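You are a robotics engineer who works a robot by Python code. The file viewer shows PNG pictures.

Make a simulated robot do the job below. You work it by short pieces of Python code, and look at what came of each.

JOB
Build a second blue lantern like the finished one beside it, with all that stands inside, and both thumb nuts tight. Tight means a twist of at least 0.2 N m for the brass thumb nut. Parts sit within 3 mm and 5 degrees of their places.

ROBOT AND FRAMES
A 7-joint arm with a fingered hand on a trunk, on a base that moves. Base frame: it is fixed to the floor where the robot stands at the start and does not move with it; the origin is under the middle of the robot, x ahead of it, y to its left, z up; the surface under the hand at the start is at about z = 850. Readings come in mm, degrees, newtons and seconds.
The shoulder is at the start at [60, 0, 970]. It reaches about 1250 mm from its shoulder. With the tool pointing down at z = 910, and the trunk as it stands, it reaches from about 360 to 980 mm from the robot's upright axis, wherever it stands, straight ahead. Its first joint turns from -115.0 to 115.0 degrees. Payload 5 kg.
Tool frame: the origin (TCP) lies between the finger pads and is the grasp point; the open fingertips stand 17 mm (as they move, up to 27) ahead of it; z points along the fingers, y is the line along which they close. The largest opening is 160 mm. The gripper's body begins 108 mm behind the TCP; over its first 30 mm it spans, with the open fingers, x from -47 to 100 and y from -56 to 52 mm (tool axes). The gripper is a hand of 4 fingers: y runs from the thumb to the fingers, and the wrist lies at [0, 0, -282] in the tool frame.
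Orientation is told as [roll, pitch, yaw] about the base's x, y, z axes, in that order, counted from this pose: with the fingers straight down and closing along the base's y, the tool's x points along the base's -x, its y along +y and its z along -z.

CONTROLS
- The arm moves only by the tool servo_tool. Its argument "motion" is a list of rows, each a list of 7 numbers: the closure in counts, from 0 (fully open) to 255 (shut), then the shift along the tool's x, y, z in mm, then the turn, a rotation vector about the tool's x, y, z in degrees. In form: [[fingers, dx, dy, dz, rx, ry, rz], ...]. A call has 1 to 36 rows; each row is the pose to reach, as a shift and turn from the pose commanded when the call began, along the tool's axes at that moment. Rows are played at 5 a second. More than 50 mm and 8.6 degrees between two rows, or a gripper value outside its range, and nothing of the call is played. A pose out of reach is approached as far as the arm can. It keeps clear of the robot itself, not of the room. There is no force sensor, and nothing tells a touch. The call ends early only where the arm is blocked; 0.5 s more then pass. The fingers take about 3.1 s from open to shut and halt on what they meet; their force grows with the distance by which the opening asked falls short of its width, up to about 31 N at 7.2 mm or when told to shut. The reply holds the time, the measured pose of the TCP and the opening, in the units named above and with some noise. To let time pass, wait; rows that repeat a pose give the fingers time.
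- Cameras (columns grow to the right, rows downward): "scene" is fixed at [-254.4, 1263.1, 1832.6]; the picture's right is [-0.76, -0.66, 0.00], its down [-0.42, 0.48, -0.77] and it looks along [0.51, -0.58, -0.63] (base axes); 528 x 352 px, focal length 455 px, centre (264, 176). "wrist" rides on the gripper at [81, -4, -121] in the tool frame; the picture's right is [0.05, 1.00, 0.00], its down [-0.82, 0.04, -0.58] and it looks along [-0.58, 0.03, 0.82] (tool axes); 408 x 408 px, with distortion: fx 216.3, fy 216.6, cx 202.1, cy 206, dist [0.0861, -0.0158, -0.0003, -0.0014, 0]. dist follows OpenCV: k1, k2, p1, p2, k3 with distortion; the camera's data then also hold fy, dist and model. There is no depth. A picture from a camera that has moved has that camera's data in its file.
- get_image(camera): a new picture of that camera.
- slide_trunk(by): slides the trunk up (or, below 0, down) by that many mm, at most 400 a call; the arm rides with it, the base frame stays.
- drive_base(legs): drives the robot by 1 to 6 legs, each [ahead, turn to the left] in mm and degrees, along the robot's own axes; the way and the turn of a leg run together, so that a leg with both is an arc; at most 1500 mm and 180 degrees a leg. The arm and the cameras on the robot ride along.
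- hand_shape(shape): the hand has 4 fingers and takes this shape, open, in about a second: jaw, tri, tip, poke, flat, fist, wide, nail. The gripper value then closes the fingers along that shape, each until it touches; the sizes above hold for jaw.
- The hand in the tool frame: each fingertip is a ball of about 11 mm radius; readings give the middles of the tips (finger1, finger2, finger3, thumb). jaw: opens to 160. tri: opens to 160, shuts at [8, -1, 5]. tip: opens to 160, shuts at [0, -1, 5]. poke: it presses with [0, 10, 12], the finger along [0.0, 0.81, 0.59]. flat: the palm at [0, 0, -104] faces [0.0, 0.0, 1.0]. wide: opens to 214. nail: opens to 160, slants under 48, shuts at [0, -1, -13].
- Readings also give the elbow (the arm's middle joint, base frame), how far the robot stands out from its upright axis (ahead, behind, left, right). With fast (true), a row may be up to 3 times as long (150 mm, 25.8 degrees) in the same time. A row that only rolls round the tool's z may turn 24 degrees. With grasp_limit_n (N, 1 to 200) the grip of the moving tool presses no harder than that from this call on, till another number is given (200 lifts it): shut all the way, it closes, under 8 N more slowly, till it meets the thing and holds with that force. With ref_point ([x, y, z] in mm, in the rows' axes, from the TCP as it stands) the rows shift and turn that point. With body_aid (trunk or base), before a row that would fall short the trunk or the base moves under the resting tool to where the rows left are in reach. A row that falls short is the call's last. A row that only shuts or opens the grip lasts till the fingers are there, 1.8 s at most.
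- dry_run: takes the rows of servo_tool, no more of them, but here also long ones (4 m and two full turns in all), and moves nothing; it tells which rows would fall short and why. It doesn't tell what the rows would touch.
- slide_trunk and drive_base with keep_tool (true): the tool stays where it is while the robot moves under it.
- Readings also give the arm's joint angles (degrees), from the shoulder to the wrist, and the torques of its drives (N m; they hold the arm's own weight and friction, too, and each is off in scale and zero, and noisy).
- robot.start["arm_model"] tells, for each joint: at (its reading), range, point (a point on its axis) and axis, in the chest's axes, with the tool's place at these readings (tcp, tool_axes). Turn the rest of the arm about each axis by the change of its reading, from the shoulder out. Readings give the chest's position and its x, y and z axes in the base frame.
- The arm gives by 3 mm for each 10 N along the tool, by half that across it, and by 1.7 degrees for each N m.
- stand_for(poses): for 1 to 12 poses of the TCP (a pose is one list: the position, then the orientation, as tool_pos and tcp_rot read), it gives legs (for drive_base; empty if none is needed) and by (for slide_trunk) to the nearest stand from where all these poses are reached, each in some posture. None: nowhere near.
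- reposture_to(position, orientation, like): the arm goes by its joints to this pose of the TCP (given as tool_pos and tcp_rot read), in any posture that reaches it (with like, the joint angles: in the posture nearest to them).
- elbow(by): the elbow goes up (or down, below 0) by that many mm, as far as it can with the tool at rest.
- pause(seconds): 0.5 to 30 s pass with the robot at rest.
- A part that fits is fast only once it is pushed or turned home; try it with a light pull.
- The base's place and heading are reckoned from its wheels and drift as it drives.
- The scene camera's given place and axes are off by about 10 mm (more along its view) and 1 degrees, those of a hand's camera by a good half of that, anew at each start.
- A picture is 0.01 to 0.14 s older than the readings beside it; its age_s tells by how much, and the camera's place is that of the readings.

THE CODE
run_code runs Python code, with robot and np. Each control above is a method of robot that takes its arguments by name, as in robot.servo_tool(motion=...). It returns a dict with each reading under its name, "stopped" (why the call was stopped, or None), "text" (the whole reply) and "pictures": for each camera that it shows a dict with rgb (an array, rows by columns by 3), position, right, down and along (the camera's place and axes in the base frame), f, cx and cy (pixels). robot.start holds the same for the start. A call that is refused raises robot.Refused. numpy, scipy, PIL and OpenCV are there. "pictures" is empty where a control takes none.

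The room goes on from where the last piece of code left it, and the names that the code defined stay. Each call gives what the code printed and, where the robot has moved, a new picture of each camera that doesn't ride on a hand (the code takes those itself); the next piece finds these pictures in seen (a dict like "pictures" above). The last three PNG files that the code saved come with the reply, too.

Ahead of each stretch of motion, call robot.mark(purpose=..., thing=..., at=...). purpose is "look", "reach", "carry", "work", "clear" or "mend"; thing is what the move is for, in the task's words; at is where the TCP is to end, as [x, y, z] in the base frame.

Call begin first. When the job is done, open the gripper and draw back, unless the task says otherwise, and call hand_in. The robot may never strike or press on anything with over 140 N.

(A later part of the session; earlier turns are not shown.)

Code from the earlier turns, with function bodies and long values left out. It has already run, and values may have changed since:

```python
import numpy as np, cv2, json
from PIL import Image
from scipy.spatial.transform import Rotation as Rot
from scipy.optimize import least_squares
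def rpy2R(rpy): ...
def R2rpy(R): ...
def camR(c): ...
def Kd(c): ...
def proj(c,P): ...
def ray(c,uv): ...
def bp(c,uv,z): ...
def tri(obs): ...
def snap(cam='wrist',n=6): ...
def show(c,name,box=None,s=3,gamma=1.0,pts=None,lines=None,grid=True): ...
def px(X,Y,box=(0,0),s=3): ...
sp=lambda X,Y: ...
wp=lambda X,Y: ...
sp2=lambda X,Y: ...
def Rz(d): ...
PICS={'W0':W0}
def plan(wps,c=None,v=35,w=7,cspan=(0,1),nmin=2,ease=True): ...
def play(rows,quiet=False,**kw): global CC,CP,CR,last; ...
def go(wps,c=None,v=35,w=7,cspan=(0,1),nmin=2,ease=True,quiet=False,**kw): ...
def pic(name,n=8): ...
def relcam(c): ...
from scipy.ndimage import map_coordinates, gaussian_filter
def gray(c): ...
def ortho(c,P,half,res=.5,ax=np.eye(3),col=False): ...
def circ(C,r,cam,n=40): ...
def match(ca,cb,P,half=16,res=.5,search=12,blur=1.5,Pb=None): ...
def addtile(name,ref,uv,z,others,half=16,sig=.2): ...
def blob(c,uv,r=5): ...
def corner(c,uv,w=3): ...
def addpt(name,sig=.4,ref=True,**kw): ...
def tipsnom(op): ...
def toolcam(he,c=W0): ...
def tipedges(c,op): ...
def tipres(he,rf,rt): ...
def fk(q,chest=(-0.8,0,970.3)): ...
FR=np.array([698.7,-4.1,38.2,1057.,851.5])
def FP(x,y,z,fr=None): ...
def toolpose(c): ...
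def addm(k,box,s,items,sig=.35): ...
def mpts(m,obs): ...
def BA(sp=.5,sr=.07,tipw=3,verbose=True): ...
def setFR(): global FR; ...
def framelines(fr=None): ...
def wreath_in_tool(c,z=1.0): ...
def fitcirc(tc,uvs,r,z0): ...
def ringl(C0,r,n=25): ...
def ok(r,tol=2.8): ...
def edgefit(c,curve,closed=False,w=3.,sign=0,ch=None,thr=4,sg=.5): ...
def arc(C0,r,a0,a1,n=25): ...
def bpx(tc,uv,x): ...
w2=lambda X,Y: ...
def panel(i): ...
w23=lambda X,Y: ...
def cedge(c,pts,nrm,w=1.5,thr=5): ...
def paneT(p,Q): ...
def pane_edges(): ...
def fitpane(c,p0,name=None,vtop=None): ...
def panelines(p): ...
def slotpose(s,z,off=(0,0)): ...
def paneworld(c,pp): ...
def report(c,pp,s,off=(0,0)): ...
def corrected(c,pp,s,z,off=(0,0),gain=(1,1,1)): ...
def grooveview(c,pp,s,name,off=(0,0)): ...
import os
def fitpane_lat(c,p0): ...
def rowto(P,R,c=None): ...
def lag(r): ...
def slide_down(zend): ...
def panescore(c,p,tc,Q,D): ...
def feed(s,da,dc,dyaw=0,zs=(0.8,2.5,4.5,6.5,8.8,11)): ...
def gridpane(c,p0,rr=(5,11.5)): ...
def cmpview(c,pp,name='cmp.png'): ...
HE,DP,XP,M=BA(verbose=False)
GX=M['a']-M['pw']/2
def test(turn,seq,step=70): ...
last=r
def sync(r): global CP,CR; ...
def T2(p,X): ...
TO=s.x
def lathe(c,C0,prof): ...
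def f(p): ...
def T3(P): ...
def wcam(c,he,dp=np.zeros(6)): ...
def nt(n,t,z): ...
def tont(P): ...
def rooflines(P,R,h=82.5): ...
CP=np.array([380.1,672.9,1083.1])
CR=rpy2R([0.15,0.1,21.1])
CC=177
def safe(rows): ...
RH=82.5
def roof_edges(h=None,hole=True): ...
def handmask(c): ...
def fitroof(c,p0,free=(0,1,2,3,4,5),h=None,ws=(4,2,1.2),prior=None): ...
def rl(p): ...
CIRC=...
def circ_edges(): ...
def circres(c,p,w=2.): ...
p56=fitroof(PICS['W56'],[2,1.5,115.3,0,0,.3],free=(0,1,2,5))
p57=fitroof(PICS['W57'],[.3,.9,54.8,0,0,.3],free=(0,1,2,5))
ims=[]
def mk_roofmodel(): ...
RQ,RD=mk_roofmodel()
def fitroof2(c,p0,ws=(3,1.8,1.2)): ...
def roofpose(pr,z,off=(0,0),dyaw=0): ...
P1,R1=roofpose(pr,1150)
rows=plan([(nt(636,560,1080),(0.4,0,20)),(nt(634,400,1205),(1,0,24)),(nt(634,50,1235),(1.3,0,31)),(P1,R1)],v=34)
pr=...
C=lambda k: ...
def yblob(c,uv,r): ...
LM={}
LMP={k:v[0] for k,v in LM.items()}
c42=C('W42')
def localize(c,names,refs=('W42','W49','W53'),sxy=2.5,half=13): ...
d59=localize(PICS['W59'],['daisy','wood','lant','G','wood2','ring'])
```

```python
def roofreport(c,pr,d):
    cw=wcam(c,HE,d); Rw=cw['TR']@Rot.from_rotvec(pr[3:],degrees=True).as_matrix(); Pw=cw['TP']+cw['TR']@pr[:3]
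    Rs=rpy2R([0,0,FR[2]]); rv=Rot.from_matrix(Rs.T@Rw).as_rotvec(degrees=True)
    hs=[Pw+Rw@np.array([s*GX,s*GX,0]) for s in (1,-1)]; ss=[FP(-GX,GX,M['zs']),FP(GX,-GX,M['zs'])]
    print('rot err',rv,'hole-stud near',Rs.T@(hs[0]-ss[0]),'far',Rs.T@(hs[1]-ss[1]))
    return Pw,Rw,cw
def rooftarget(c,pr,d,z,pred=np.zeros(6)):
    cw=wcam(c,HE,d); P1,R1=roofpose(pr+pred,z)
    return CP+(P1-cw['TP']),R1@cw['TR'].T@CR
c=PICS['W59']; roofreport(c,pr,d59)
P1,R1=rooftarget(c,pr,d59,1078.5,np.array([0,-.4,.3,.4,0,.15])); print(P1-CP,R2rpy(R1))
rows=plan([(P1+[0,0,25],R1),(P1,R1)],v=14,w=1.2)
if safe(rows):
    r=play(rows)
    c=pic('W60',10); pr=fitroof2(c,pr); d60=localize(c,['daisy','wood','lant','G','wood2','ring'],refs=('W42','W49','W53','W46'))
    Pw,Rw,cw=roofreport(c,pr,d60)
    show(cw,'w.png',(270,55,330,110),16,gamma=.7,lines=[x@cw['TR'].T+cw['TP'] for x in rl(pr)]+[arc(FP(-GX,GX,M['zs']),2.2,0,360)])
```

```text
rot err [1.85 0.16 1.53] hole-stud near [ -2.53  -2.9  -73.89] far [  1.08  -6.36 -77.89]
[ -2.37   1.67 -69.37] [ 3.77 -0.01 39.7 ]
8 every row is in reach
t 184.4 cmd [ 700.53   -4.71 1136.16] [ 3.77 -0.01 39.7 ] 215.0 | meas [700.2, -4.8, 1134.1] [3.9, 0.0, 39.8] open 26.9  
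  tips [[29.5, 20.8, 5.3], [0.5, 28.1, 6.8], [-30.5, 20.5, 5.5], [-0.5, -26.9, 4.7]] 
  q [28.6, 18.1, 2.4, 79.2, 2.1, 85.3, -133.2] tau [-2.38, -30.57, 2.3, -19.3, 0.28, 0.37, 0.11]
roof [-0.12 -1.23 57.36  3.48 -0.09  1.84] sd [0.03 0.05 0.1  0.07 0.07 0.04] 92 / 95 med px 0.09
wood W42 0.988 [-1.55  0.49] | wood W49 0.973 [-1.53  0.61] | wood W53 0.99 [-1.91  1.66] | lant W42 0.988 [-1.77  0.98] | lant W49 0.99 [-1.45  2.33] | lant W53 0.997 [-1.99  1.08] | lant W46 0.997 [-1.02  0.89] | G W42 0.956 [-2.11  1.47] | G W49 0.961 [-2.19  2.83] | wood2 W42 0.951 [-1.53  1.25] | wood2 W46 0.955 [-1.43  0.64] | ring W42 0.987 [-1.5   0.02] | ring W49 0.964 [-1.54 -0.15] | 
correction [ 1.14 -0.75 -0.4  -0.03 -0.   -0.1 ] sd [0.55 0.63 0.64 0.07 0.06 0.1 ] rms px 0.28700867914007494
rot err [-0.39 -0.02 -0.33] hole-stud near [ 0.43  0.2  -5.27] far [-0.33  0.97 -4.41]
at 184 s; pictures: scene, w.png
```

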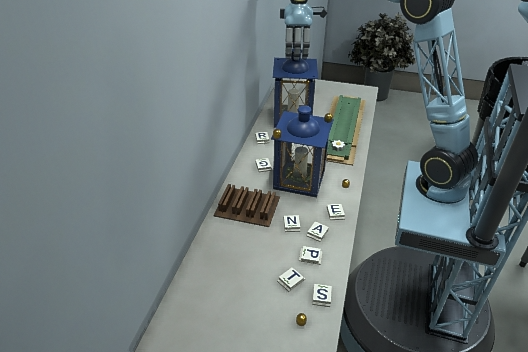

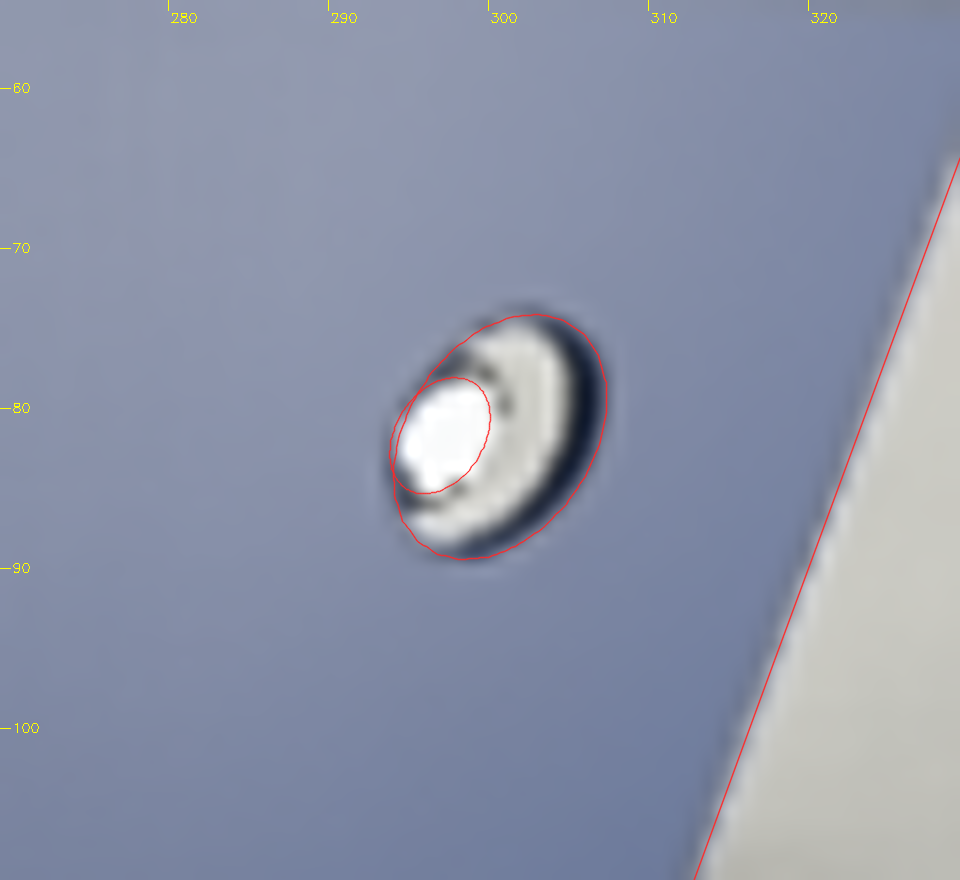

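```python
P1,R1=rooftarget(c,pr,d60,Pw[2]-.5); print(P1-CP,R2rpy(R1))
l0=lag(last); t0=last['joint torques'][1]
r=play([rowto(P1-[0,0,z],R1) for z in (0,1,2.5,4.5,7,9)])
c=pic('W61',6); p2=fitroof2(c,pr); roofreport(c,p2,d60)
if abs(p2[3]-pr[3])<.7 and abs(p2[4]-pr[4])<.7 and r['joint torques'][1]-t0<2.5:
    r=go([((CP[0],CP[1],CP[2]-11.5),CR)],v=3,ease=False)
    c=pic('W62',6); p2=fitroof2(c,p2); roofreport(c,p2,d60)
show(c,'w.png',(270,55,330,110),16,gamma=.7)
```

```text
[ 0.17 -0.12 -0.48] [ 3.39  0.02 39.37]
t 185.9 cmd [ 700.69   -4.84 1126.68] [ 3.39  0.02 39.37] 215.0 | meas [700.8, -5.4, 1123.5] [3.3, 0.0, 39.2] open 26.9  
  tips [[29.5, 20.8, 5.3], [0.5, 28.1, 6.8], [-30.5, 20.5, 5.5], [-0.5, -26.9, 4.7]] 
  q [28.4, 17.9, 2.3, 80.5, 1.8, 83.8, -132.6] tau [-2.2, -30.32, 1.7, -18.87, 0.24, 0.23, 0.12]
roof [ 0.17 -1.17 57.27  3.52  0.11  1.86] sd [0.03 0.05 0.09 0.08 0.07 0.04] 93 / 95 med px 0.09
rot err [0.21 0.19 0.28] hole-stud near [-0.27  0.07  6.81] far [ 0.38 -0.58  6.76]
t 187.2 cmd [ 700.69   -4.84 1115.18] [ 3.39  0.02 39.37] 215.0 | meas [700.2, -5.0, 1115.7] [3.3, -0.1, 39.3] open 27.0  
  tips [[29.5, 20.8, 5.3], [0.5, 28.1, 6.8], [-30.5, 20.5, 5.5], [0.5, -26.3, 4.9]] 
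  q [28.5, 17.9, 2.4, 81.7, 1.8, 82.5, -132.7] tau [-1.85, -25.52, 2.23, -15.63, 0.25, 0.36, 0.21]
roof [-0.   -0.74 55.17  3.23 -0.03  1.95] sd [0.03 0.05 0.09 0.07 0.07 0.03] 92 / 95 med px 0.10
rot err [ 0.03 -0.06  0.21] hole-stud near [ 0.1   1.09 12.54] far [ 0.59  0.61 12.34]
at 187 s; pictures: scene, w.png
```

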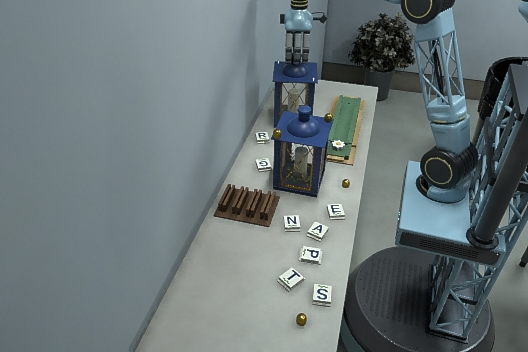

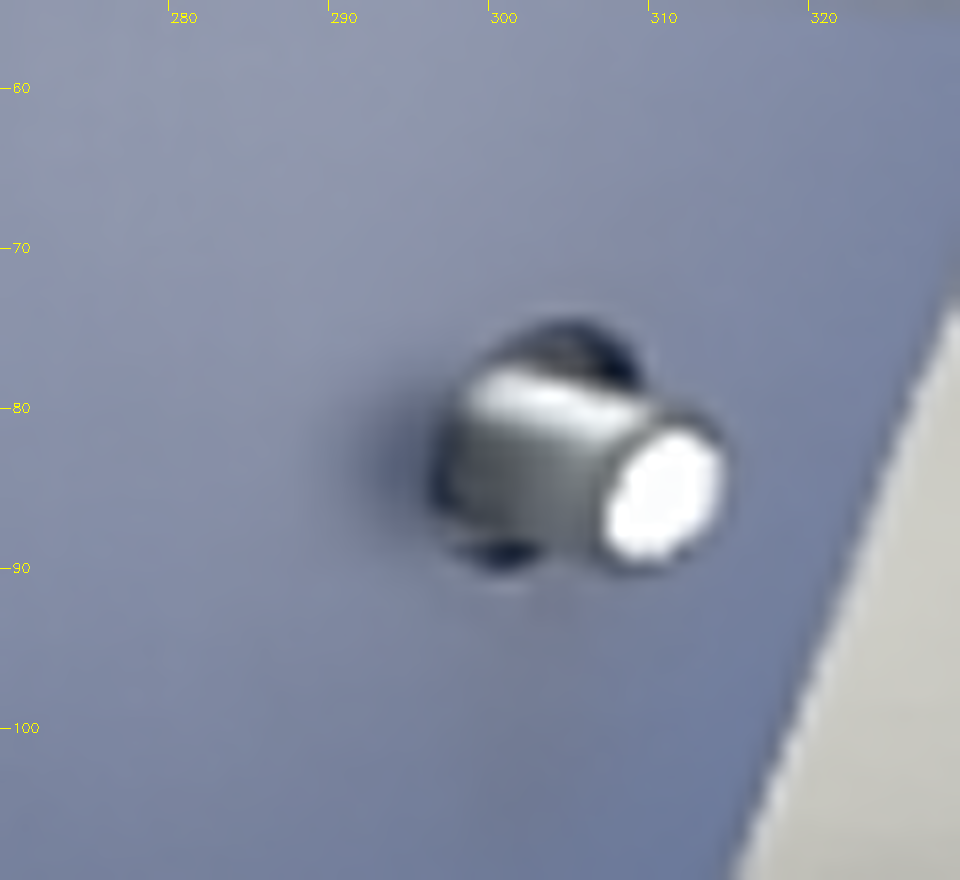

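```python
robot.mark(purpose='clear',thing='roof',at=[700,-5,1165])
r=play([[160,0,0,0,0,0,0]],quiet=True); print(r['opening'])
r=go([((CP[0],CP[1],1168),CR)],v=16)
c=pic('W63',8); cw=wcam(c,HE,d60); ROOFHIDE=0
pr3=fitroof(c,np.r_[cw['TR'].T@(np.r_[FR[:2],1059.8]-cw['TP']),Rot.from_matrix(cw['TR'].T@rpy2R([0,0,FR[2]])).as_rotvec(degrees=True)])
d63=localize(c,['daisy','wood','lant','G','wood2','ring'],refs=('W42','W49','W53','W46')); roofreport(c,pr3,d63)
show(wcam(c,HE,d63),'w.png',gamma=.7,pts=[FP(-GX,GX,M['zs']),FP(GX,-GX,M['zs'])])
NB=T3([292.7+8,223.5-3,0]); NA=T3([92.5+9,727-4.5,0]); print(NB,NA)
rows=plan([((600,30,1185),(1,0,36)),((400,130,1150),(0,0,29)),((NB[0],NB[1],1040),(0,0,26)),((NB[0],NB[1],940),(0,0,26)),((NB[0],NB[1],870),(0,0,26))],c=190,v=36)
safe(rows)
```

```text
58.1
t 190.6 cmd [ 700.69   -4.84 1168.  ] [ 3.39  0.02 39.37] 160.0 | meas [701.6, -5.7, 1165.8] [3.3, -0.1, 39.3] open 58.1  
  tips [[29.5, 40.5, 6.0], [-0.5, 41.0, 5.7], [-30.1, 40.5, 5.5], [-0.6, -42.6, 4.9]] 
  q [28.5, 17.9, 2.5, 75.6, 1.7, 88.8, -132.4] tau [-2.43, -28.82, 1.69, -16.83, 0.09, 0.32, 0.24]
roof [ -0.31  -2.59 104.73   3.42  -0.04   1.9 ] sd [0.04 0.16 0.12 0.29 0.1  0.04] n [24, 16, 11, 17] rms px 0.14
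wood W42 0.976 [-0.86  1.74] | wood W49 0.98 [-1.38  2.53] | wood W53 0.984 [-1.48  2.95] | lant W42 0.987 [-1.03  2.4 ] | lant W49 0.989 [-1.14  3.59] | lant W53 0.997 [-1.34  2.36] | lant W46 0.995 [-0.68  2.19] | ring W42 0.985 [-1.11  1.44] | ring W49 0.974 [-1.42  2.02] | 
correction [ 1.1  -1.74 -0.33 -0.02 -0.01  0.04] sd [0.64 0.74 0.66 0.06 0.06 0.12] rms px 0.23119347236101803
rot err [ 0.2  -0.06  0.11] hole-stud near [ 0.23  0.36 10.97] far [ 0.47  0.11 10.37]
[302.5  217.74   0.  ] [105.45 720.59   0.  ]
22 would fall short: row 10, 11, 12, 13, 14, 15, 16, 17, 18, 19, 20, 21, 22 (row 10: the arm would meet the robot's body; short by 30.0 mm and 1.0 degrees; another posture of the arm reaches the last pose; with body_aid the robot looks for a place from which the
at 191 s; pictures: scene, w.png
```

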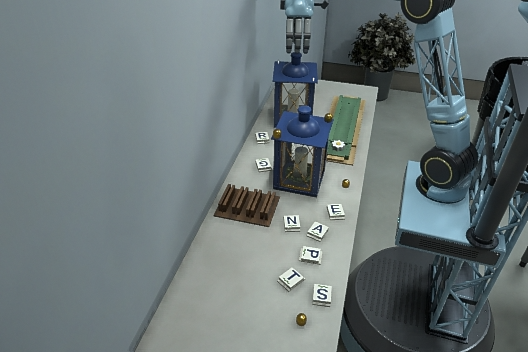

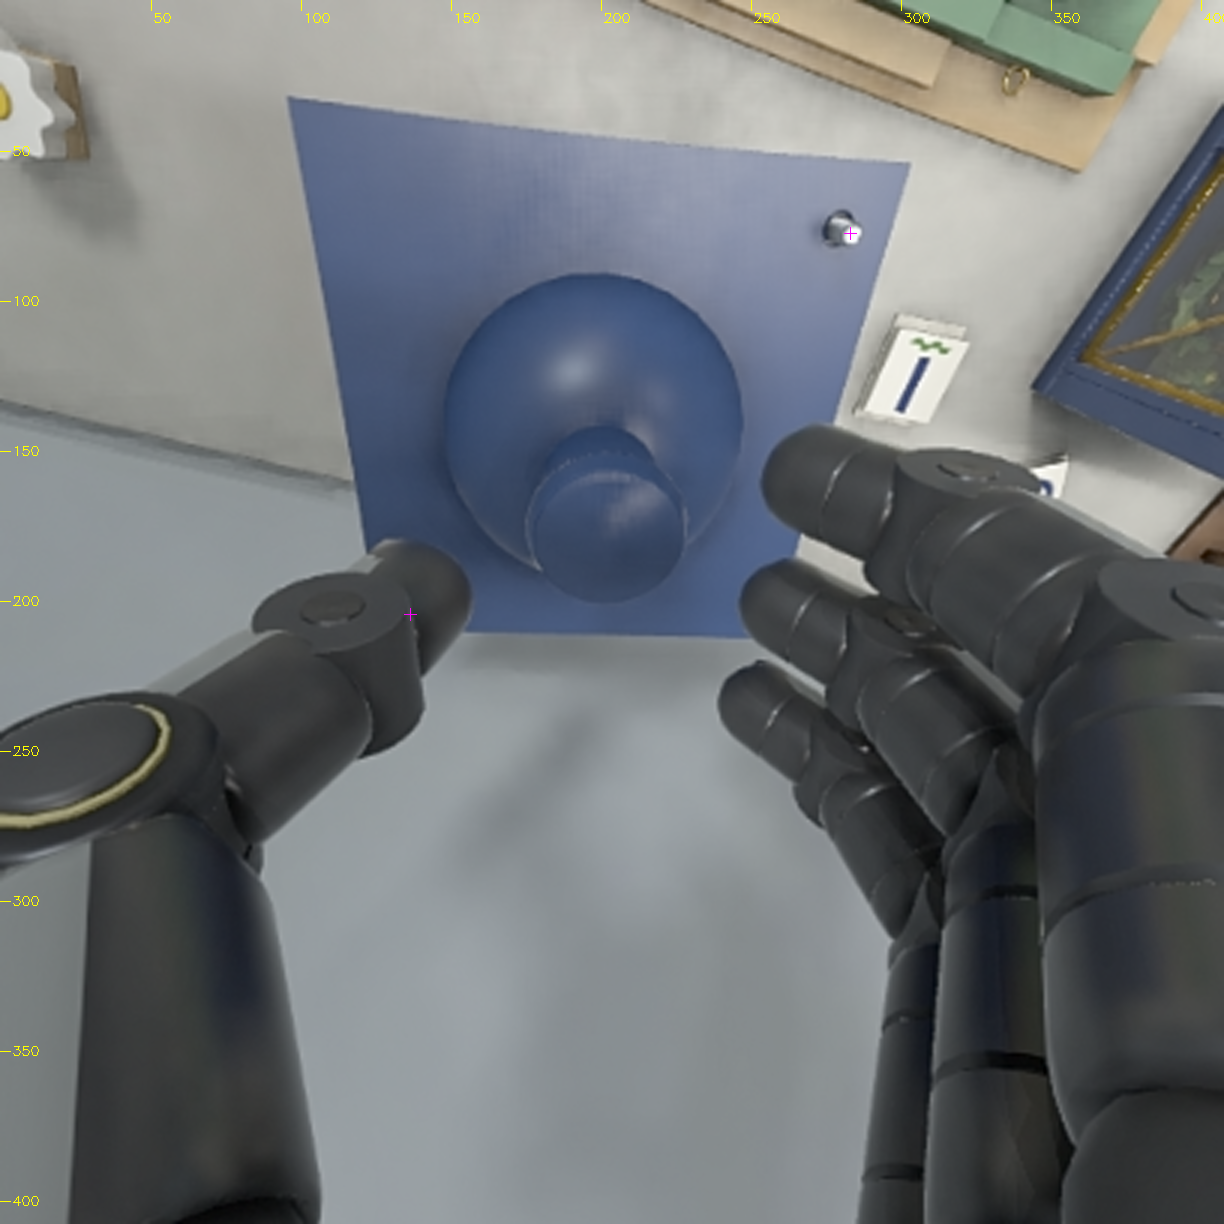

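```python
FR[:2]-=[1.1,-1.2]; 
# fold this correction into the old-picture transform too
TO[:2]-=[1.1,-1.2]; 
for k in LMP: LMP[k]=LMP[k]-[1.1,-1.2,0]
M['cx'],M['cy']=FR[:2]
NB=T3([292.7+8,223.5-3,0]); NA=T3([92.5+9,727-4.5,0])
print(tont(NB))
for name,w in dict(
  a=[((590,10,1170),(1,0,36)),((470,30,1060),(0,0,31)),((370,90,960),(0,0,27)),((NB[0],NB[1],915),(0,0,26)),((NB[0],NB[1],870),(0,0,26))],
  b=[((590,10,1170),(1,0,36)),((480,20,1020),(0,0,31)),((380,70,930),(0,0,27)),((NB[0],NB[1],905),(0,0,26)),((NB[0],NB[1],870),(0,0,26))]).items():
    rows=plan(w,c=190,v=30); safe(rows)
    print(robot.dry_run(motion=rows)['text'].split('\n')[0][200:])
print(robot.stand_for(poses=[[NB[0],NB[1],870,0,0,26]])['text'])
print(robot.stand_for(poses=[[NB[0],NB[1],870,0,0,26],[NB[0],NB[1],950,0,0,26],[606,8,1080,0,0,26]])['text'])
```

```text
[366.93  66.37   0.  ]
24 would fall short: row 14, 15, 16, 17, 18, 19, 20, 21, 22, 23, 24 (row 14: the arm would meet the robot's body; short by 10.0 mm and 0.0 degrees; another posture of the arm reaches the last pose; with body_aid the robot looks for a place from which the rows are
body_aid the robot looks for a place from which the rows are in reach)
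24 would fall short: row 17, 18, 19, 20, 21, 22, 23 (row 17: the arm would meet the robot's body; short by 7.0 mm and 0.0 degrees; another posture of the arm reaches the last pose; with body_aid the robot looks for a place from which the rows are in reach)
t looks for a place from which the rows are in reach)
legs: []
by: 0.0
legs: []
by: 0.0
at 191 s; pictures: scene
```

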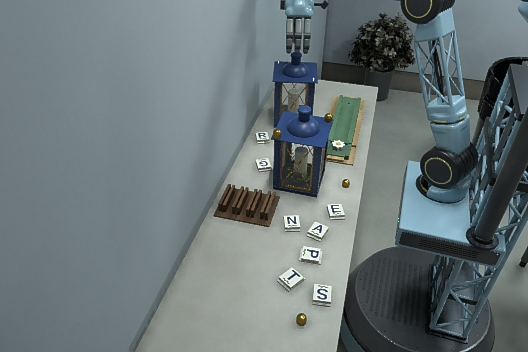

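```python
robot.mark(purpose='reach',thing='brass thumb nut',at=[float(NB[0]),float(NB[1]),870])
r=robot.slide_trunk(by=140,keep_tool=True); print(r['text']); last=r; sync(r)
print(robot.dry_run(motion=[[160,0,0,0,0,0,0]])['text'])
c=pic('W64',8); d64=localize(c,['daisy','wood','lant','G','wood2','ring','I'],refs=('W42','W49','W53','W46'))
rows=plan([((585,15,1175),(1,0,36)),((440,60,1100),(0,0,30)),((325,165,1000),(0,0,26)),((NB[0],NB[1],935),(0,0,26)),((NB[0],NB[1],870),(0,0,26))],c=190,v=32); safe(rows)
```

```text
time: 193.3
tool_pos: [701.2, -7.0, 1164.8]
tcp_rot: [3.3, 0.0, 39.2]
opening: 58.1
shape: jaw
fingertips: [[29.5, 40.5, 6.0], [-0.5, 41.0, 5.7], [-30.1, 40.5, 5.5], [-0.6, -42.6, 4.9]]
joint angles: [27.3, 19.8, 0.7, 90.3, 2.4, 72.1, -133.6]
joint torques: [-2.56, -30.1, 1.97, -17.37, 0.28, 0.45, 0.23]
elbow: [263.8, 7.7, 1565.4]
trunk travel left (down, up): [-466.0, 524.0]
robot x, y, heading: [-3.3, -2.2, 23.2]
stands out: [707.0, 310.0, 350.0, 373.0]
chest position: [0.3, -0.4, 1109.9]
chest axes: [[0.9201, 0.3917, -0.0002], [-0.3917, 0.9201, 0.0], [0.0002, 0.0, 1.0]]
every row is in reach
fingertips at the last pose, as now bent (base frame): [[652.0, 6.0, 1163.0], [675.0, 26.0, 1163.0], [699.0, 44.0, 1163.0], [727.0, -38.0, 1159.0]]
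wood W42 0.983 [ 0.45 -1.52] | wood W49 0.971 [-0.04 -0.73] | wood W53 0.988 [ 0.07 -0.31] | lant W42 0.99 [ 0.01 -0.47] | lant W49 0.993 [-0.03  0.66] | lant W53 0.998 [-0.26 -0.61] | lant W46 0.995 [ 0.71 -0.74] | wood2 W42 0.967 [ 0.5  -0.88] | ring W42 0.987 [-0.06 -0.65] | ring W49 0.97 [-0.13 -0.71] | I W42 0.995 [-0.34 -0.5 ] | I W49 0.995 [-0.11  0.52] | I W53 0.997 [ 0.07 -0.45] | I W46 0.997 [ 0.72 -0.62] | 
correction [-0.26  0.58 -0.19 -0.01 -0.   -0.04] sd [0.55 0.6  0.56 0.06 0.06 0.1 ] rms px 0.23016632651695101
22 would fall short: row 16, 17, 18, 19, 20, 21, 22 (row 16: joint 4 at its end (1 is at the shoulder); short by 11.0 mm and 0.0 degrees; the last pose is in reach with the trunk moved by -150.0 mm; with body_aid the robot looks for a place from which the rows ar
at 193 s; pictures: scene
```

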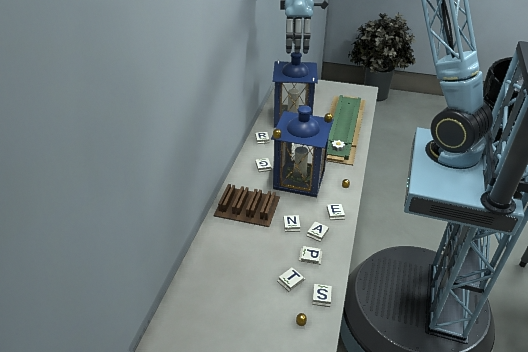

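```python
import inspect
print(CP,CC,R2rpy(CR)); print(NA,NB,FR,GX)
print(last.keys())
```

```text
[ 701.2   -7.  1164.8] 160.0 [ 3.3  0.  39.2]
[104.35 721.79   0.  ] [301.4  218.94   0.  ] [ 699.47   -3.32   37.56 1054.92  853.04] 66.68442687754856
dict_keys(['stopped', 'text', 'time', 'tool_pos', 'tcp_rot', 'opening', 'shape', 'fingertips', 'joint angles', 'joint torques', 'elbow', 'trunk travel left (down, up)', 'robot x, y, heading', 'stands out', 'chest position', 'chest axes', 'pictures'])
at 193 s; pictures: none, as the robot has not moved
```

```python
s=snap('scene',8); S65=s
show(s,'a.png',None,2.5,0.8,pts=[[NA[0],NA[1],865],[NB[0],NB[1],865]])
print(last['text'])
print(robot.start['arm_model'])
```

```text
time: 193.3
tool_pos: [701.2, -7.0, 1164.8]
tcp_rot: [3.3, 0.0, 39.2]
opening: 58.1
shape: jaw
fingertips: [[29.5, 40.5, 6.0], [-0.5, 41.0, 5.7], [-30.1, 40.5, 5.5], [-0.6, -42.6, 4.9]]
joint angles: [27.3, 19.8, 0.7, 90.3, 2.4, 72.1, -133.6]
joint torques: [-2.56, -30.1, 1.97, -17.37, 0.28, 0.45, 0.23]
elbow: [263.8, 7.7, 1565.4]
trunk travel left (down, up): [-466.0, 524.0]
robot x, y, heading: [-3.3, -2.2, 23.2]
stands out: [707.0, 310.0, 350.0, 373.0]
chest position: [0.3, -0.4, 1109.9]
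chest axes: [[0.9201, 0.3917, -0.0002], [-0.3917, 0.9201, 0.0], [0.0002, 0.0, 1.0]]
{'at': [4.61, 8.98, 18.03, 83.09, -2.7, 88.36, -76.71], 'range': [[-112.0, 112.0], [-18.0, 155.0], [-147.0, 147.0], [2.0, 147.0], [-164.0, 164.0], [-115.0, 115.0], [-172.0, 172.0]], 'point': [[59.9, -0.1, -99.9], [59.9, -0.1, 0.1], [83.2, -2.0, 148.0], [179.1, 3.7, 486.8], [324.2, 35.8, 525.7], [629.0, 107.8, 516.8], [629.0, 107.9, 446.8]], 'axis': [[0.0001, 0.0001, -1.0], [0.0804, 0.9968, 0.0001], [0.1554, -0.0126, 0.9878], [-0.2284, 0.9724, 0.0484], [0.9728, 0.2299, -0.0284], [-0.2299, 0.9732, 0.0012], [0.0, 0.0013, -1.0]], 'slides': [False, False, False, False, False, False, False], 'tcp': [629.0, 108.2, 235.1], 'tool_axes': [[-1.0, -0.0001, 0.0], [-0.0001, 1.0, 0.0013], [0.0, 0.0013, -1.0]]}
at 193 s; pictures: a.png
```

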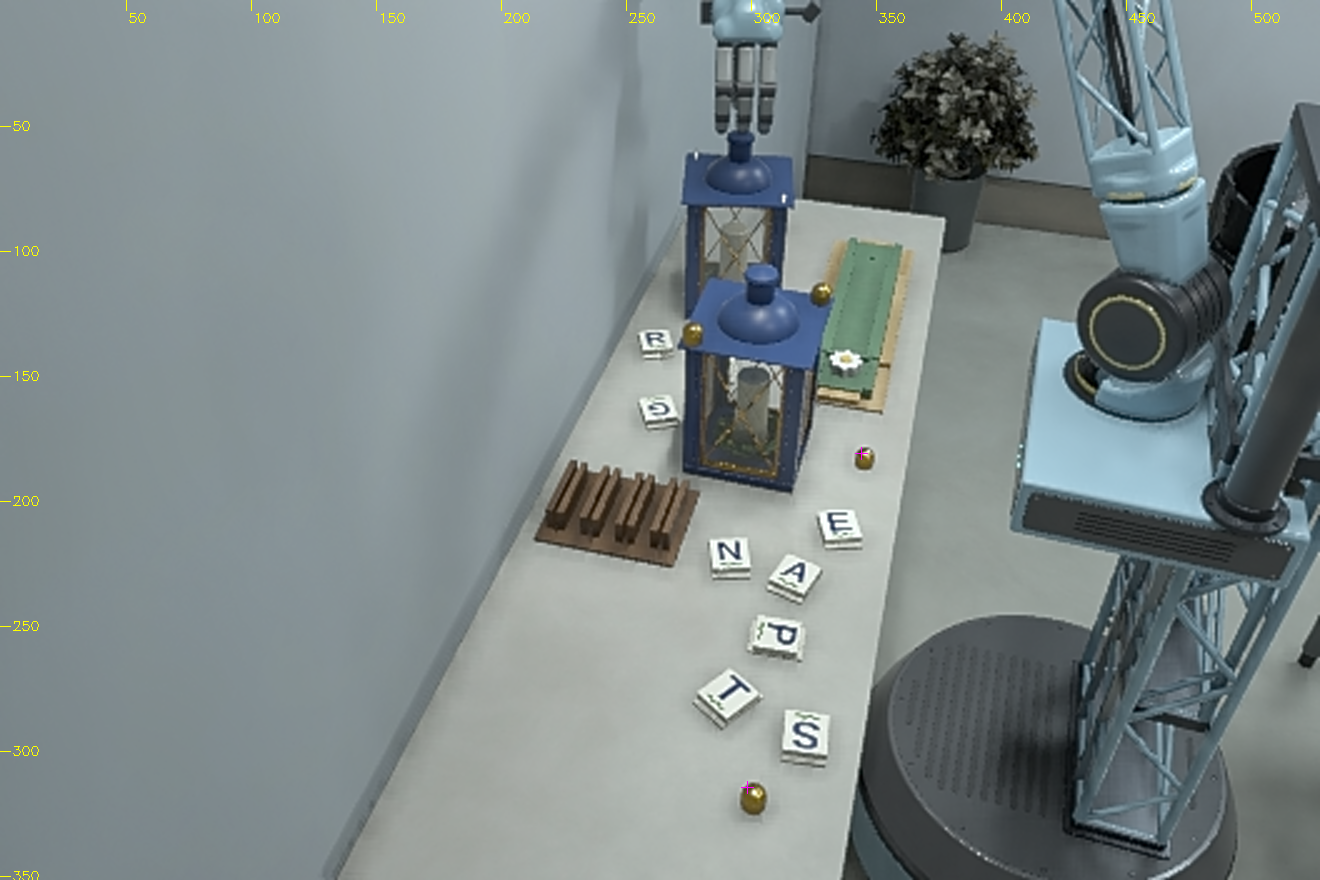

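```python
show(S65,'a.png',(380,40,528,352),4,0.8)
for uv in [(522,266),(500,100),(378,100),(493,300),(420,248)]:
    for z in (0,250):
        p=bp(S65,np.array([uv],float),z); print(uv,z,p, tont(np.array(p).reshape(3)))
print(robot.stand_for(poses=[[301,219,870,0,0,26],[301,219,1000,0,0,26],[330,200,1100,0,0,26],[606,9,1078,0,0,26],[793,-15,1078,0,0,26],[104,722,870,0,0,26]])['text'])
print(robot.stand_for(poses=[[301,219,870,0,0,26],[301,219,1000,0,0,26],[330,200,1100,0,0,26],[606,9,1078,0,0,26]])['text'])
for j4 in (147,140,130):
    pts,ax,T,R=fk([0,0,0,j4,0,0,0]); print(j4,np.linalg.norm(pts[5]-pts[1]))
```

```text
(522, 266) 0 [-263.72 -739.32    0.  ] [-558.44 -551.15    0.  ]
(522, 266) 250 [-262.45 -466.16  250.  ] [-438.6  -305.67  250.  ]
(500, 100) 0 [  414.28 -2375.97     0.  ] [ -658.94 -2319.82     0.  ]
(500, 100) 250 [  323.06 -1879.53   250.  ] [ -525.39 -1833.06   250.  ]
(378, 100) 0 [ 1148.62 -1738.2      0.  ] [  279.58 -2064.49     0.  ]
(378, 100) 250 [  957.22 -1328.77   250.  ] [  285.1  -1612.57   250.  ]
(493, 300) 0 [-226.17 -434.14   -0.  ] [-392.   -292.61   -0.  ]
(493, 300) 250 [-230.02 -202.61  250.  ] [-294.87  -82.4   250.  ]
(420, 248) 0 [ 185.75 -510.09    0.  ] [ -54.01 -540.      0.  ]
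(420, 248) 250 [ 125.71 -268.2   250.  ] [  -2.98 -296.04  250.  ]
legs: [[0.0, -45.0], [106.1, 0.0], [0.0, 45.0]]
by: -200.0
legs: [[-75.0, 0.0]]
by: 0.0
147 357.4156248778855
140 411.1292022656236
130 485.2773393039271
at 193 s; pictures: scene, a.png
```

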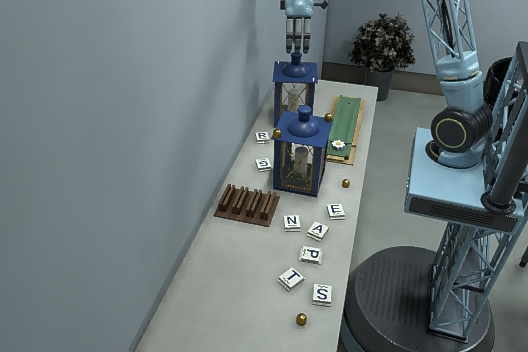

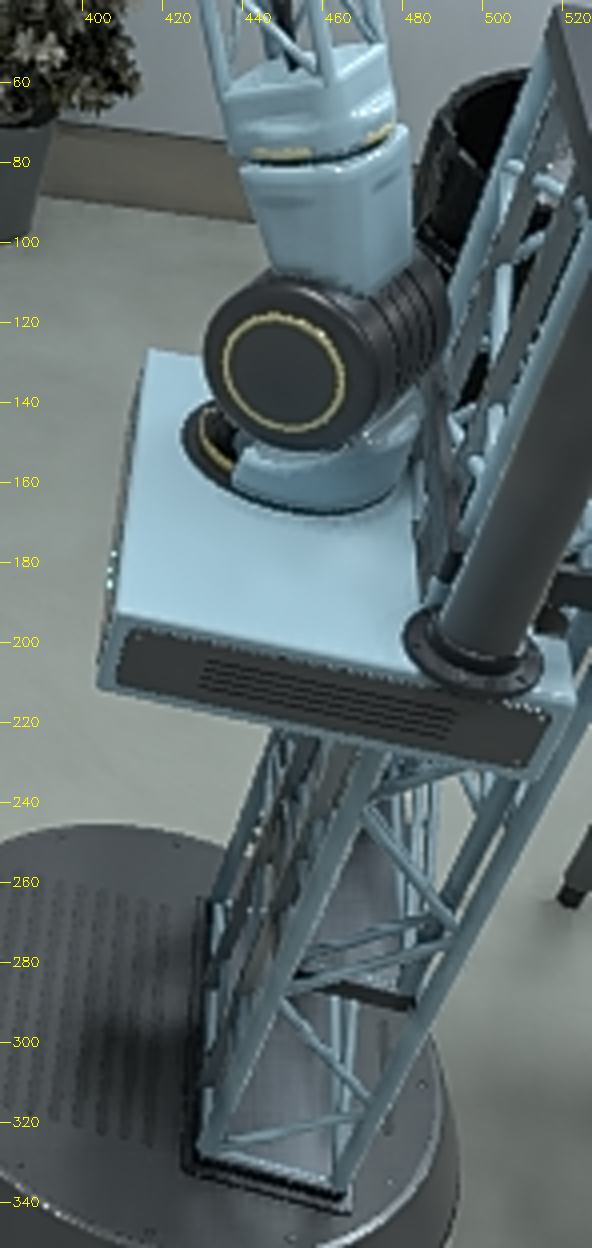

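```python
robot.mark(purpose='reach',thing='brass thumb nut',at=[float(NB[0]),float(NB[1]),870])
r=robot.drive_base(legs=[[-85,0]]); last=r; print(r['text']); sync(r)
print(tont(CP),tont(NB))
nb=tont(NB)
wps=[(nt(400,-130,1110),[0,0,30]),(nt(360,10,1010),[0,0,26]),(nt(nb[0]-3,nb[1]-4,945),[0,0,26])]
rows=plan(wps,c=175,v=42)
safe(rows)
rows2=plan(wps+[(nt(nb[0],nb[1],868),[0,0,26])],c=175,v=42); safe(rows2)
```

```text
time: 194.4
tool_pos: [621.5, -38.7, 1166.4]
tcp_rot: [3.4, -0.1, 39.4]
opening: 58.1
shape: jaw
fingertips: [[29.5, 40.5, 6.0], [-0.5, 41.0, 5.7], [-30.1, 40.5, 5.5], [-0.6, -42.6, 4.9]]
joint angles: [27.3, 19.8, 0.7, 90.3, 2.4, 72.1, -133.6]
joint torques: [-2.19, -31.5, 0.74, -17.37, 0.07, 0.49, 0.2]
elbow: [183.7, -23.7, 1563.4]
trunk travel left (down, up): [-465.0, 525.0]
robot x, y, heading: [-82.0, -29.8, 23.1]
stands out: [709.0, 310.0, 350.0, 372.0]
chest position: [-78.8, -34.2, 1110.4]
chest axes: [[0.9195, 0.3931, -0.0011], [-0.3931, 0.9195, 0.0001], [0.0011, 0.0004, 1.0]]
[ 543.28 -304.77 1166.4 ] [366.93  66.37   0.  ]
14 every row is in reach
16 every row is in reach
at 194 s; pictures: scene
```

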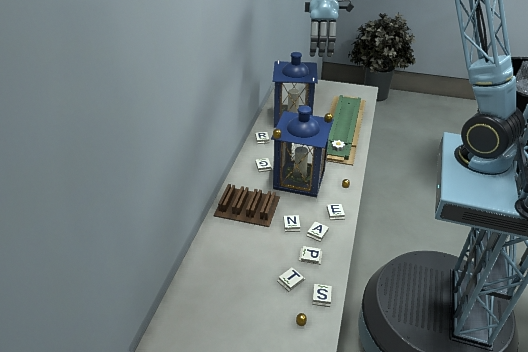

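```python
c=pic('W65'); show(wcam(c,HE),'a.png',None,2.5,0.8,pts=[FP(-GX,GX,0)*[1,1,0]+[0,0,1072],FP(GX,-GX,0)*[1,1,0]+[0,0,1072]])
def rowsposes(rows): return [(CP+CR@np.array(z[1:4]),CR@Rot.from_rotvec(z[4:],degrees=True).as_matrix()) for z in rows]
for P,R in rowsposes(rows): print(tont(P),R2rpy(R))
```

```text
[ 535.42 -297.91 1165.76] [ 3.18 -0.08 38.93]
[ 512.23 -277.24 1162.69] [ 2.55 -0.03 37.54]
[ 482.47 -249.04 1156.09] [ 1.75  0.   35.76]
[ 454.72 -219.6  1146.79] [ 1.03  0.01 34.06]
[ 430.05 -188.38 1134.96] [ 0.45  0.01 32.45]
[ 410.06 -154.86 1120.87] [ 0.09  0.   30.95]
[ 396.53 -119.04 1104.91] [ 0.   0.  29.6]
[ 385.8   -84.03 1085.36] [-0.    0.   28.31]
[ 376.09  -50.68 1062.6 ] [-0.    0.   27.17]
[ 367.38  -19.   1037.21] [-0.    0.   26.33]
[ 359.83   10.74 1009.24] [ 0.  0. 26.]
[359.02  38.03 978.1 ] [ 0.  0. 26.]
[362.56  56.55 953.41] [ 0.  0. 26.]
[363.93  62.37 945.  ] [ 0.  0. 26.]
at 194 s; pictures: a.png
```

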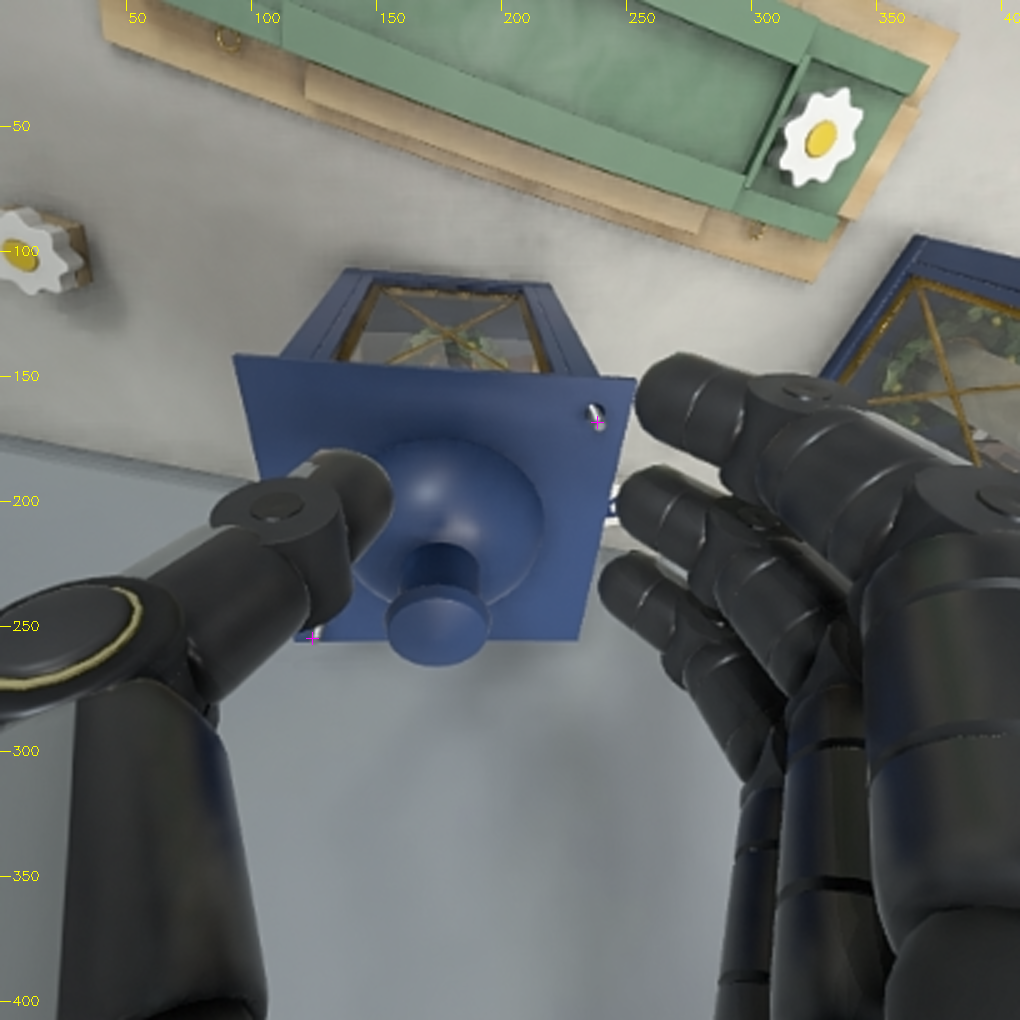

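```python
wps=[(nt(385,-150,1115),[0,0,29]),(nt(352,0,1015),[0,0,26]),(nt(nb[0]-5,nb[1]-6,935),[0,0,26])]
rows=plan(wps,c=175,v=42)
for P,R in rowsposes(rows)[5:]: print(tont(P),R2rpy(R))
if safe(rows):
    r=play(rows)
    c=pic('W66'); show(wcam(c,HE),'a.png',None,2.5,0.8,pts=[[NB[0],NB[1],852],[NB[0],NB[1],879]])
```

```text
[ 396.5  -179.14 1127.13] [ 0.13  0.   30.05]
[ 383.64 -144.36 1112.62] [-0.    0.   28.83]
[ 375.37 -109.27 1095.44] [-0.    0.   27.87]
[ 367.71  -75.56 1075.44] [-0.    0.   27.05]
[ 360.7   -43.32 1052.92] [-0.    0.   26.42]
[ 354.48  -13.01 1027.68] [ 0.    0.   26.05]
[350.89  14.52 999.06] [ 0.  0. 26.]
[354.75  39.01 967.79] [ 0.  0. 26.]
[360.05  55.32 943.32] [ 0.  0. 26.]
[361.93  60.37 935.  ] [ 0.  0. 26.]
15 every row is in reach
t 197.8 cmd [299.5  211.36 935.  ] [ 0.  0. 26.] 175.0 | meas [300.2, 212.3, 934.0] [-0.2, 0.0, 25.8] open 52.1  
  tips [[30.4, 35.5, 6.1], [-0.6, 35.9, 7.1], [-29.9, 36.0, 6.3], [0.2, -39.3, 4.1]] 
  q [4.2, 10.3, 16.6, 140.5, -6.0, 29.9, -75.3] tau [-2.1, -17.93, 2.59, -10.68, 0.15, 0.21, 0.23]
at 198 s; pictures: scene, a.png
```

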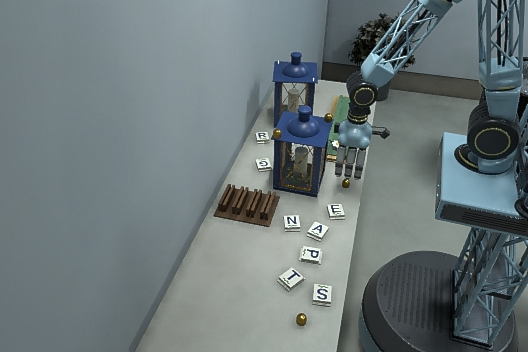

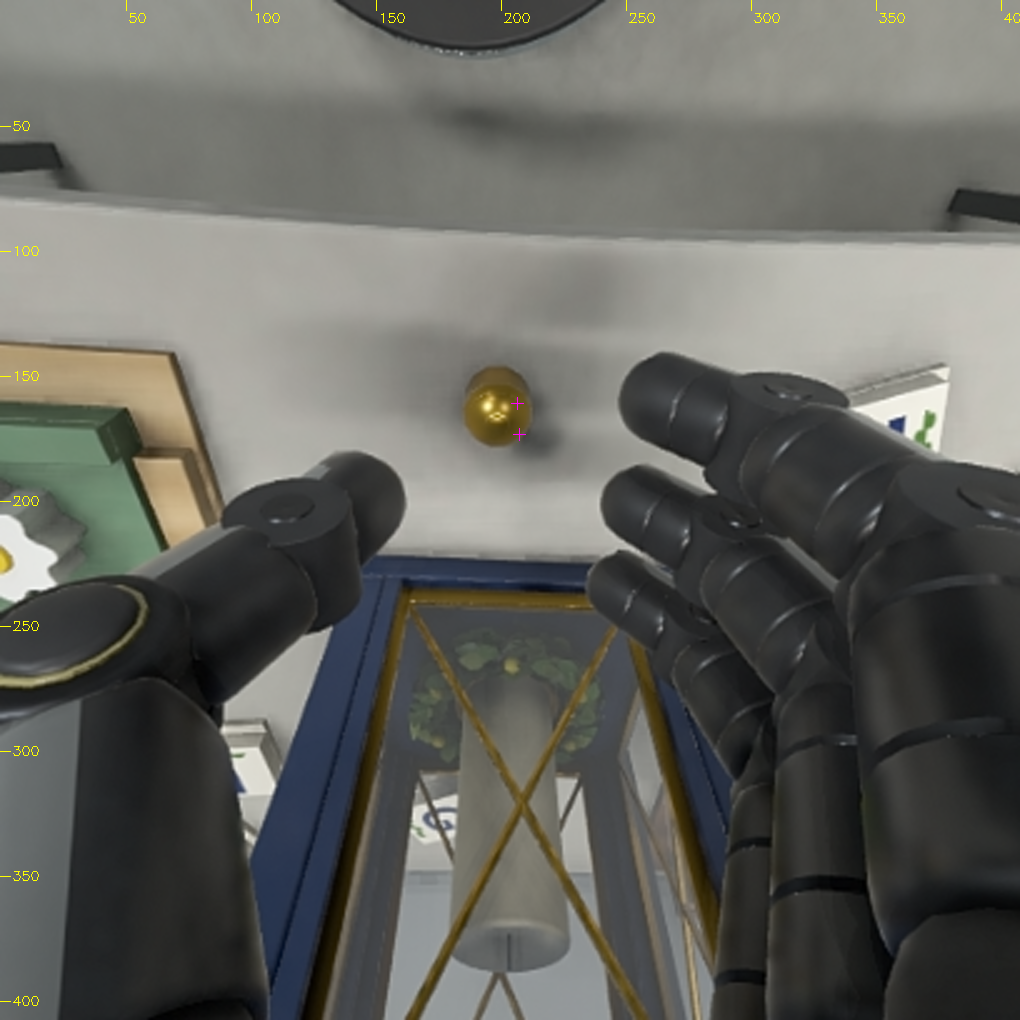

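```python
c=C('W66'); show(c,'a.png',(175,135,225,190),18,0.8)
```

```text
at 198 s; pictures: a.png
```

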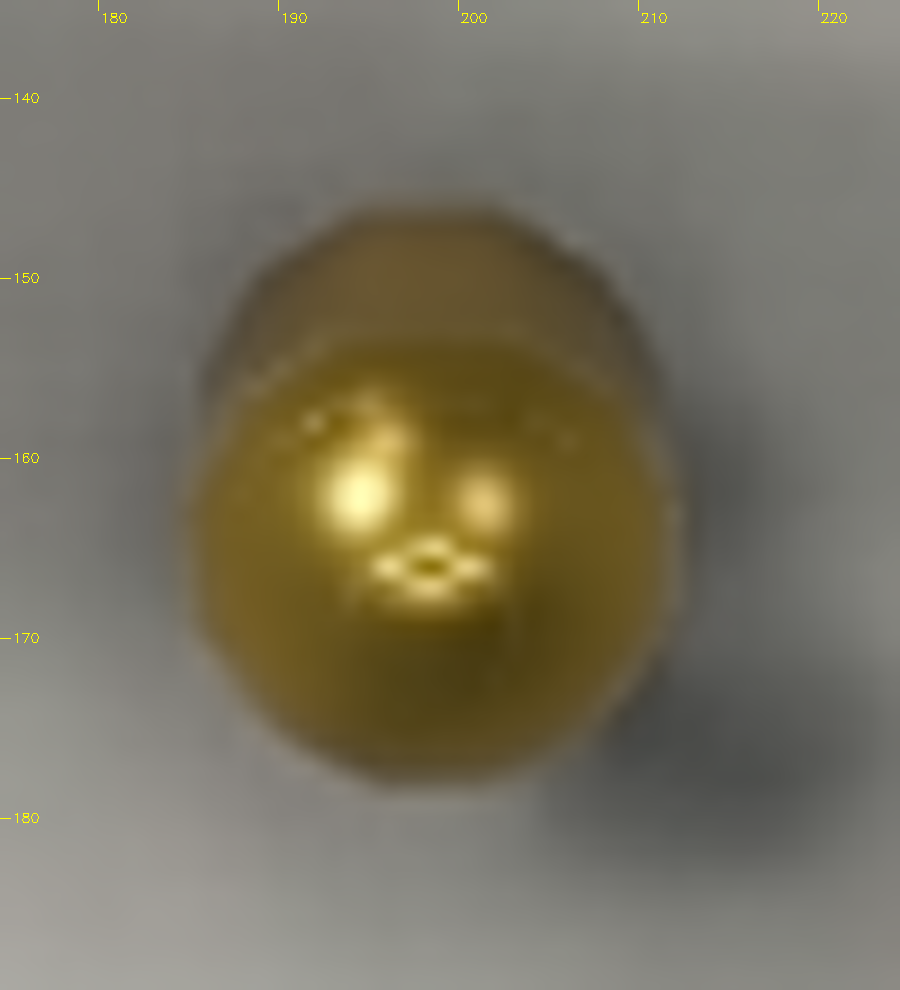

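```python
from scipy.spatial import ConvexHull
def nutpts(p,R,h,d,ax=np.eye(3)):
    a=np.linspace(0,2*np.pi,48,endpoint=False); o=[]
    for z,rr in [(0,R),(h,R)]+[(h+d*np.sin(b),R*np.cos(b)) for b in np.linspace(.1,1.57,14)]:
        o.append(np.c_[rr*np.cos(a),rr*np.sin(a),np.full(48,z)])
    return np.vstack(o)@ax.T+p
def hulldist(H,U):
    E=ConvexHull(H).equations; return (U@E[:,:2].T+E[:,2]).max(1)
def outline(c,cen,r0,r1,n=72,thr=None):
    im=c['rgb']; y=gaussian_filter((im[...,0]-im[...,2])/(im.sum(2)+40),.3); out=[]
    for a in np.linspace(0,2*np.pi,n,endpoint=False):
        s=np.arange(r0,r1,.05); v=map_coordinates(y,[cen[1]+s*np.sin(a),cen[0]+s*np.cos(a)],order=1)
        g=-np.gradient(gaussian_filter(v,8)); j=g.argmax(); out.append([cen[0]+s[j]*np.cos(a),cen[1]+s[j]*np.sin(a)])
    return np.array(out)
U0=outline(c,(198.5,162),10,19)
nr=U0-[198.5,162]; nr/=np.linalg.norm(nr,axis=1)[:,None]
U,g=cedge(c,U0,nr,w=1.5,thr=3); U=U[g]
inner=np.array([[198,153.3],[193,153.8],[203,153.7],[188.5,156.7],[208,156.6]])
def f(x):
    H=proj(c,nutpts(np.array([x[0],x[1],852]),x[2],x[3],x[4]))
    H2=proj(c,nutpts(np.array([x[0],x[1],852]),x[2],x[3],x[4])[48:96])
    return np.r_[hulldist(H,U),2*hulldist(H2,inner)]
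s=least_squares(f,[300,212,11,16,10],loss='soft_l1',f_scale=.3); print(s.x,np.std(s.fun),len(U)); NUTB=s.x
print('in tool frame',c['TR'].T@(np.r_[s.x[:2],852]-c['TP']),c['TP'],R2rpy(c['TR']))
H=nutpts(np.array([s.x[0],s.x[1],852]),*s.x[2:]); hh=ConvexHull(proj(c,H)).vertices
show(c,'a.png',(175,135,225,190),14,0.8,lines=[H[np.r_[hh,hh[0]]],H[48:96]],pts=bp(c,U,860))
```

```text
[302.28 210.52  11.59  17.26  11.75] 1.0388799870556638 72
in tool frame [-2.12 -1.99 82.7 ] [299.52 211.63 934.7 ] [-0.15  0.09 25.88]
at 198 s; pictures: a.png
```

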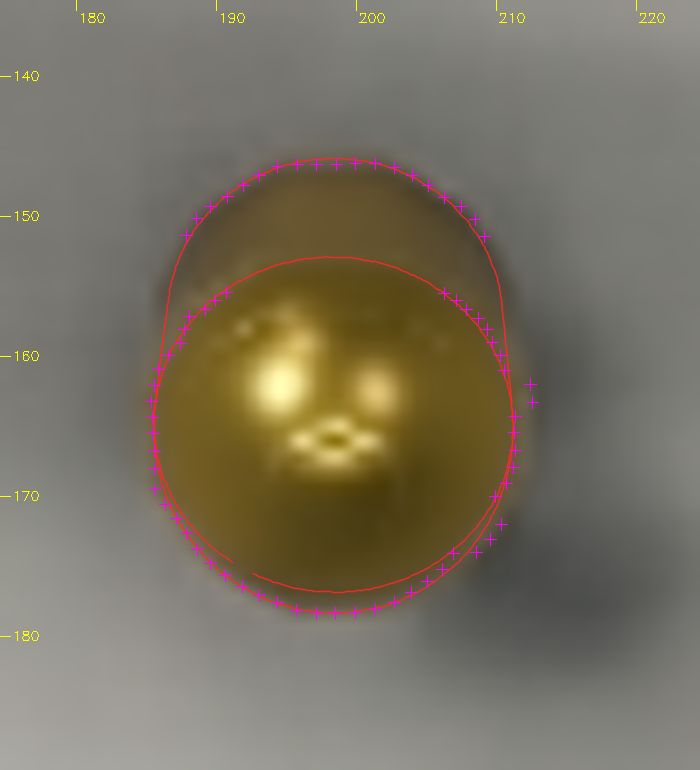

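```python
R=rpy2R([0,0,26]); Pn=np.array([NUTB[0],NUTB[1],871.3])+R@np.array([0.2,1.2,0])
robot.mark(purpose='reach',thing='brass thumb nut',at=[float(x) for x in Pn])
rows=plan([(Pn+[0,0,30],R),(Pn,R)],c=192,v=22,cspan=(0,.6))
if safe(rows):
    r=play(rows)
    c=pic('W67'); show(wcam(c,HE),'a.png',(120,130,300,290),6,0.8,lines=[H[:48],H[48:96]])
```

```text
5 every row is in reach
t 199.2 cmd [301.57 211.51 871.3 ] [ 0.  0. 26.] 192.0 | meas [300.2, 212.4, 869.4] [0.2, -0.1, 25.9] open 38.8  
  tips [[30.3, 29.8, 5.8], [0.5, 30.3, 5.7], [-30.3, 30.0, 5.5], [-0.1, -32.1, 4.1]] 
  q [0.9, 18.7, 13.1, 142.0, -12.0, 20.1, -69.9] tau [-2.05, -21.05, 3.24, -8.81, 0.16, 0.17, 0.11]
at 199 s; pictures: scene, a.png
```

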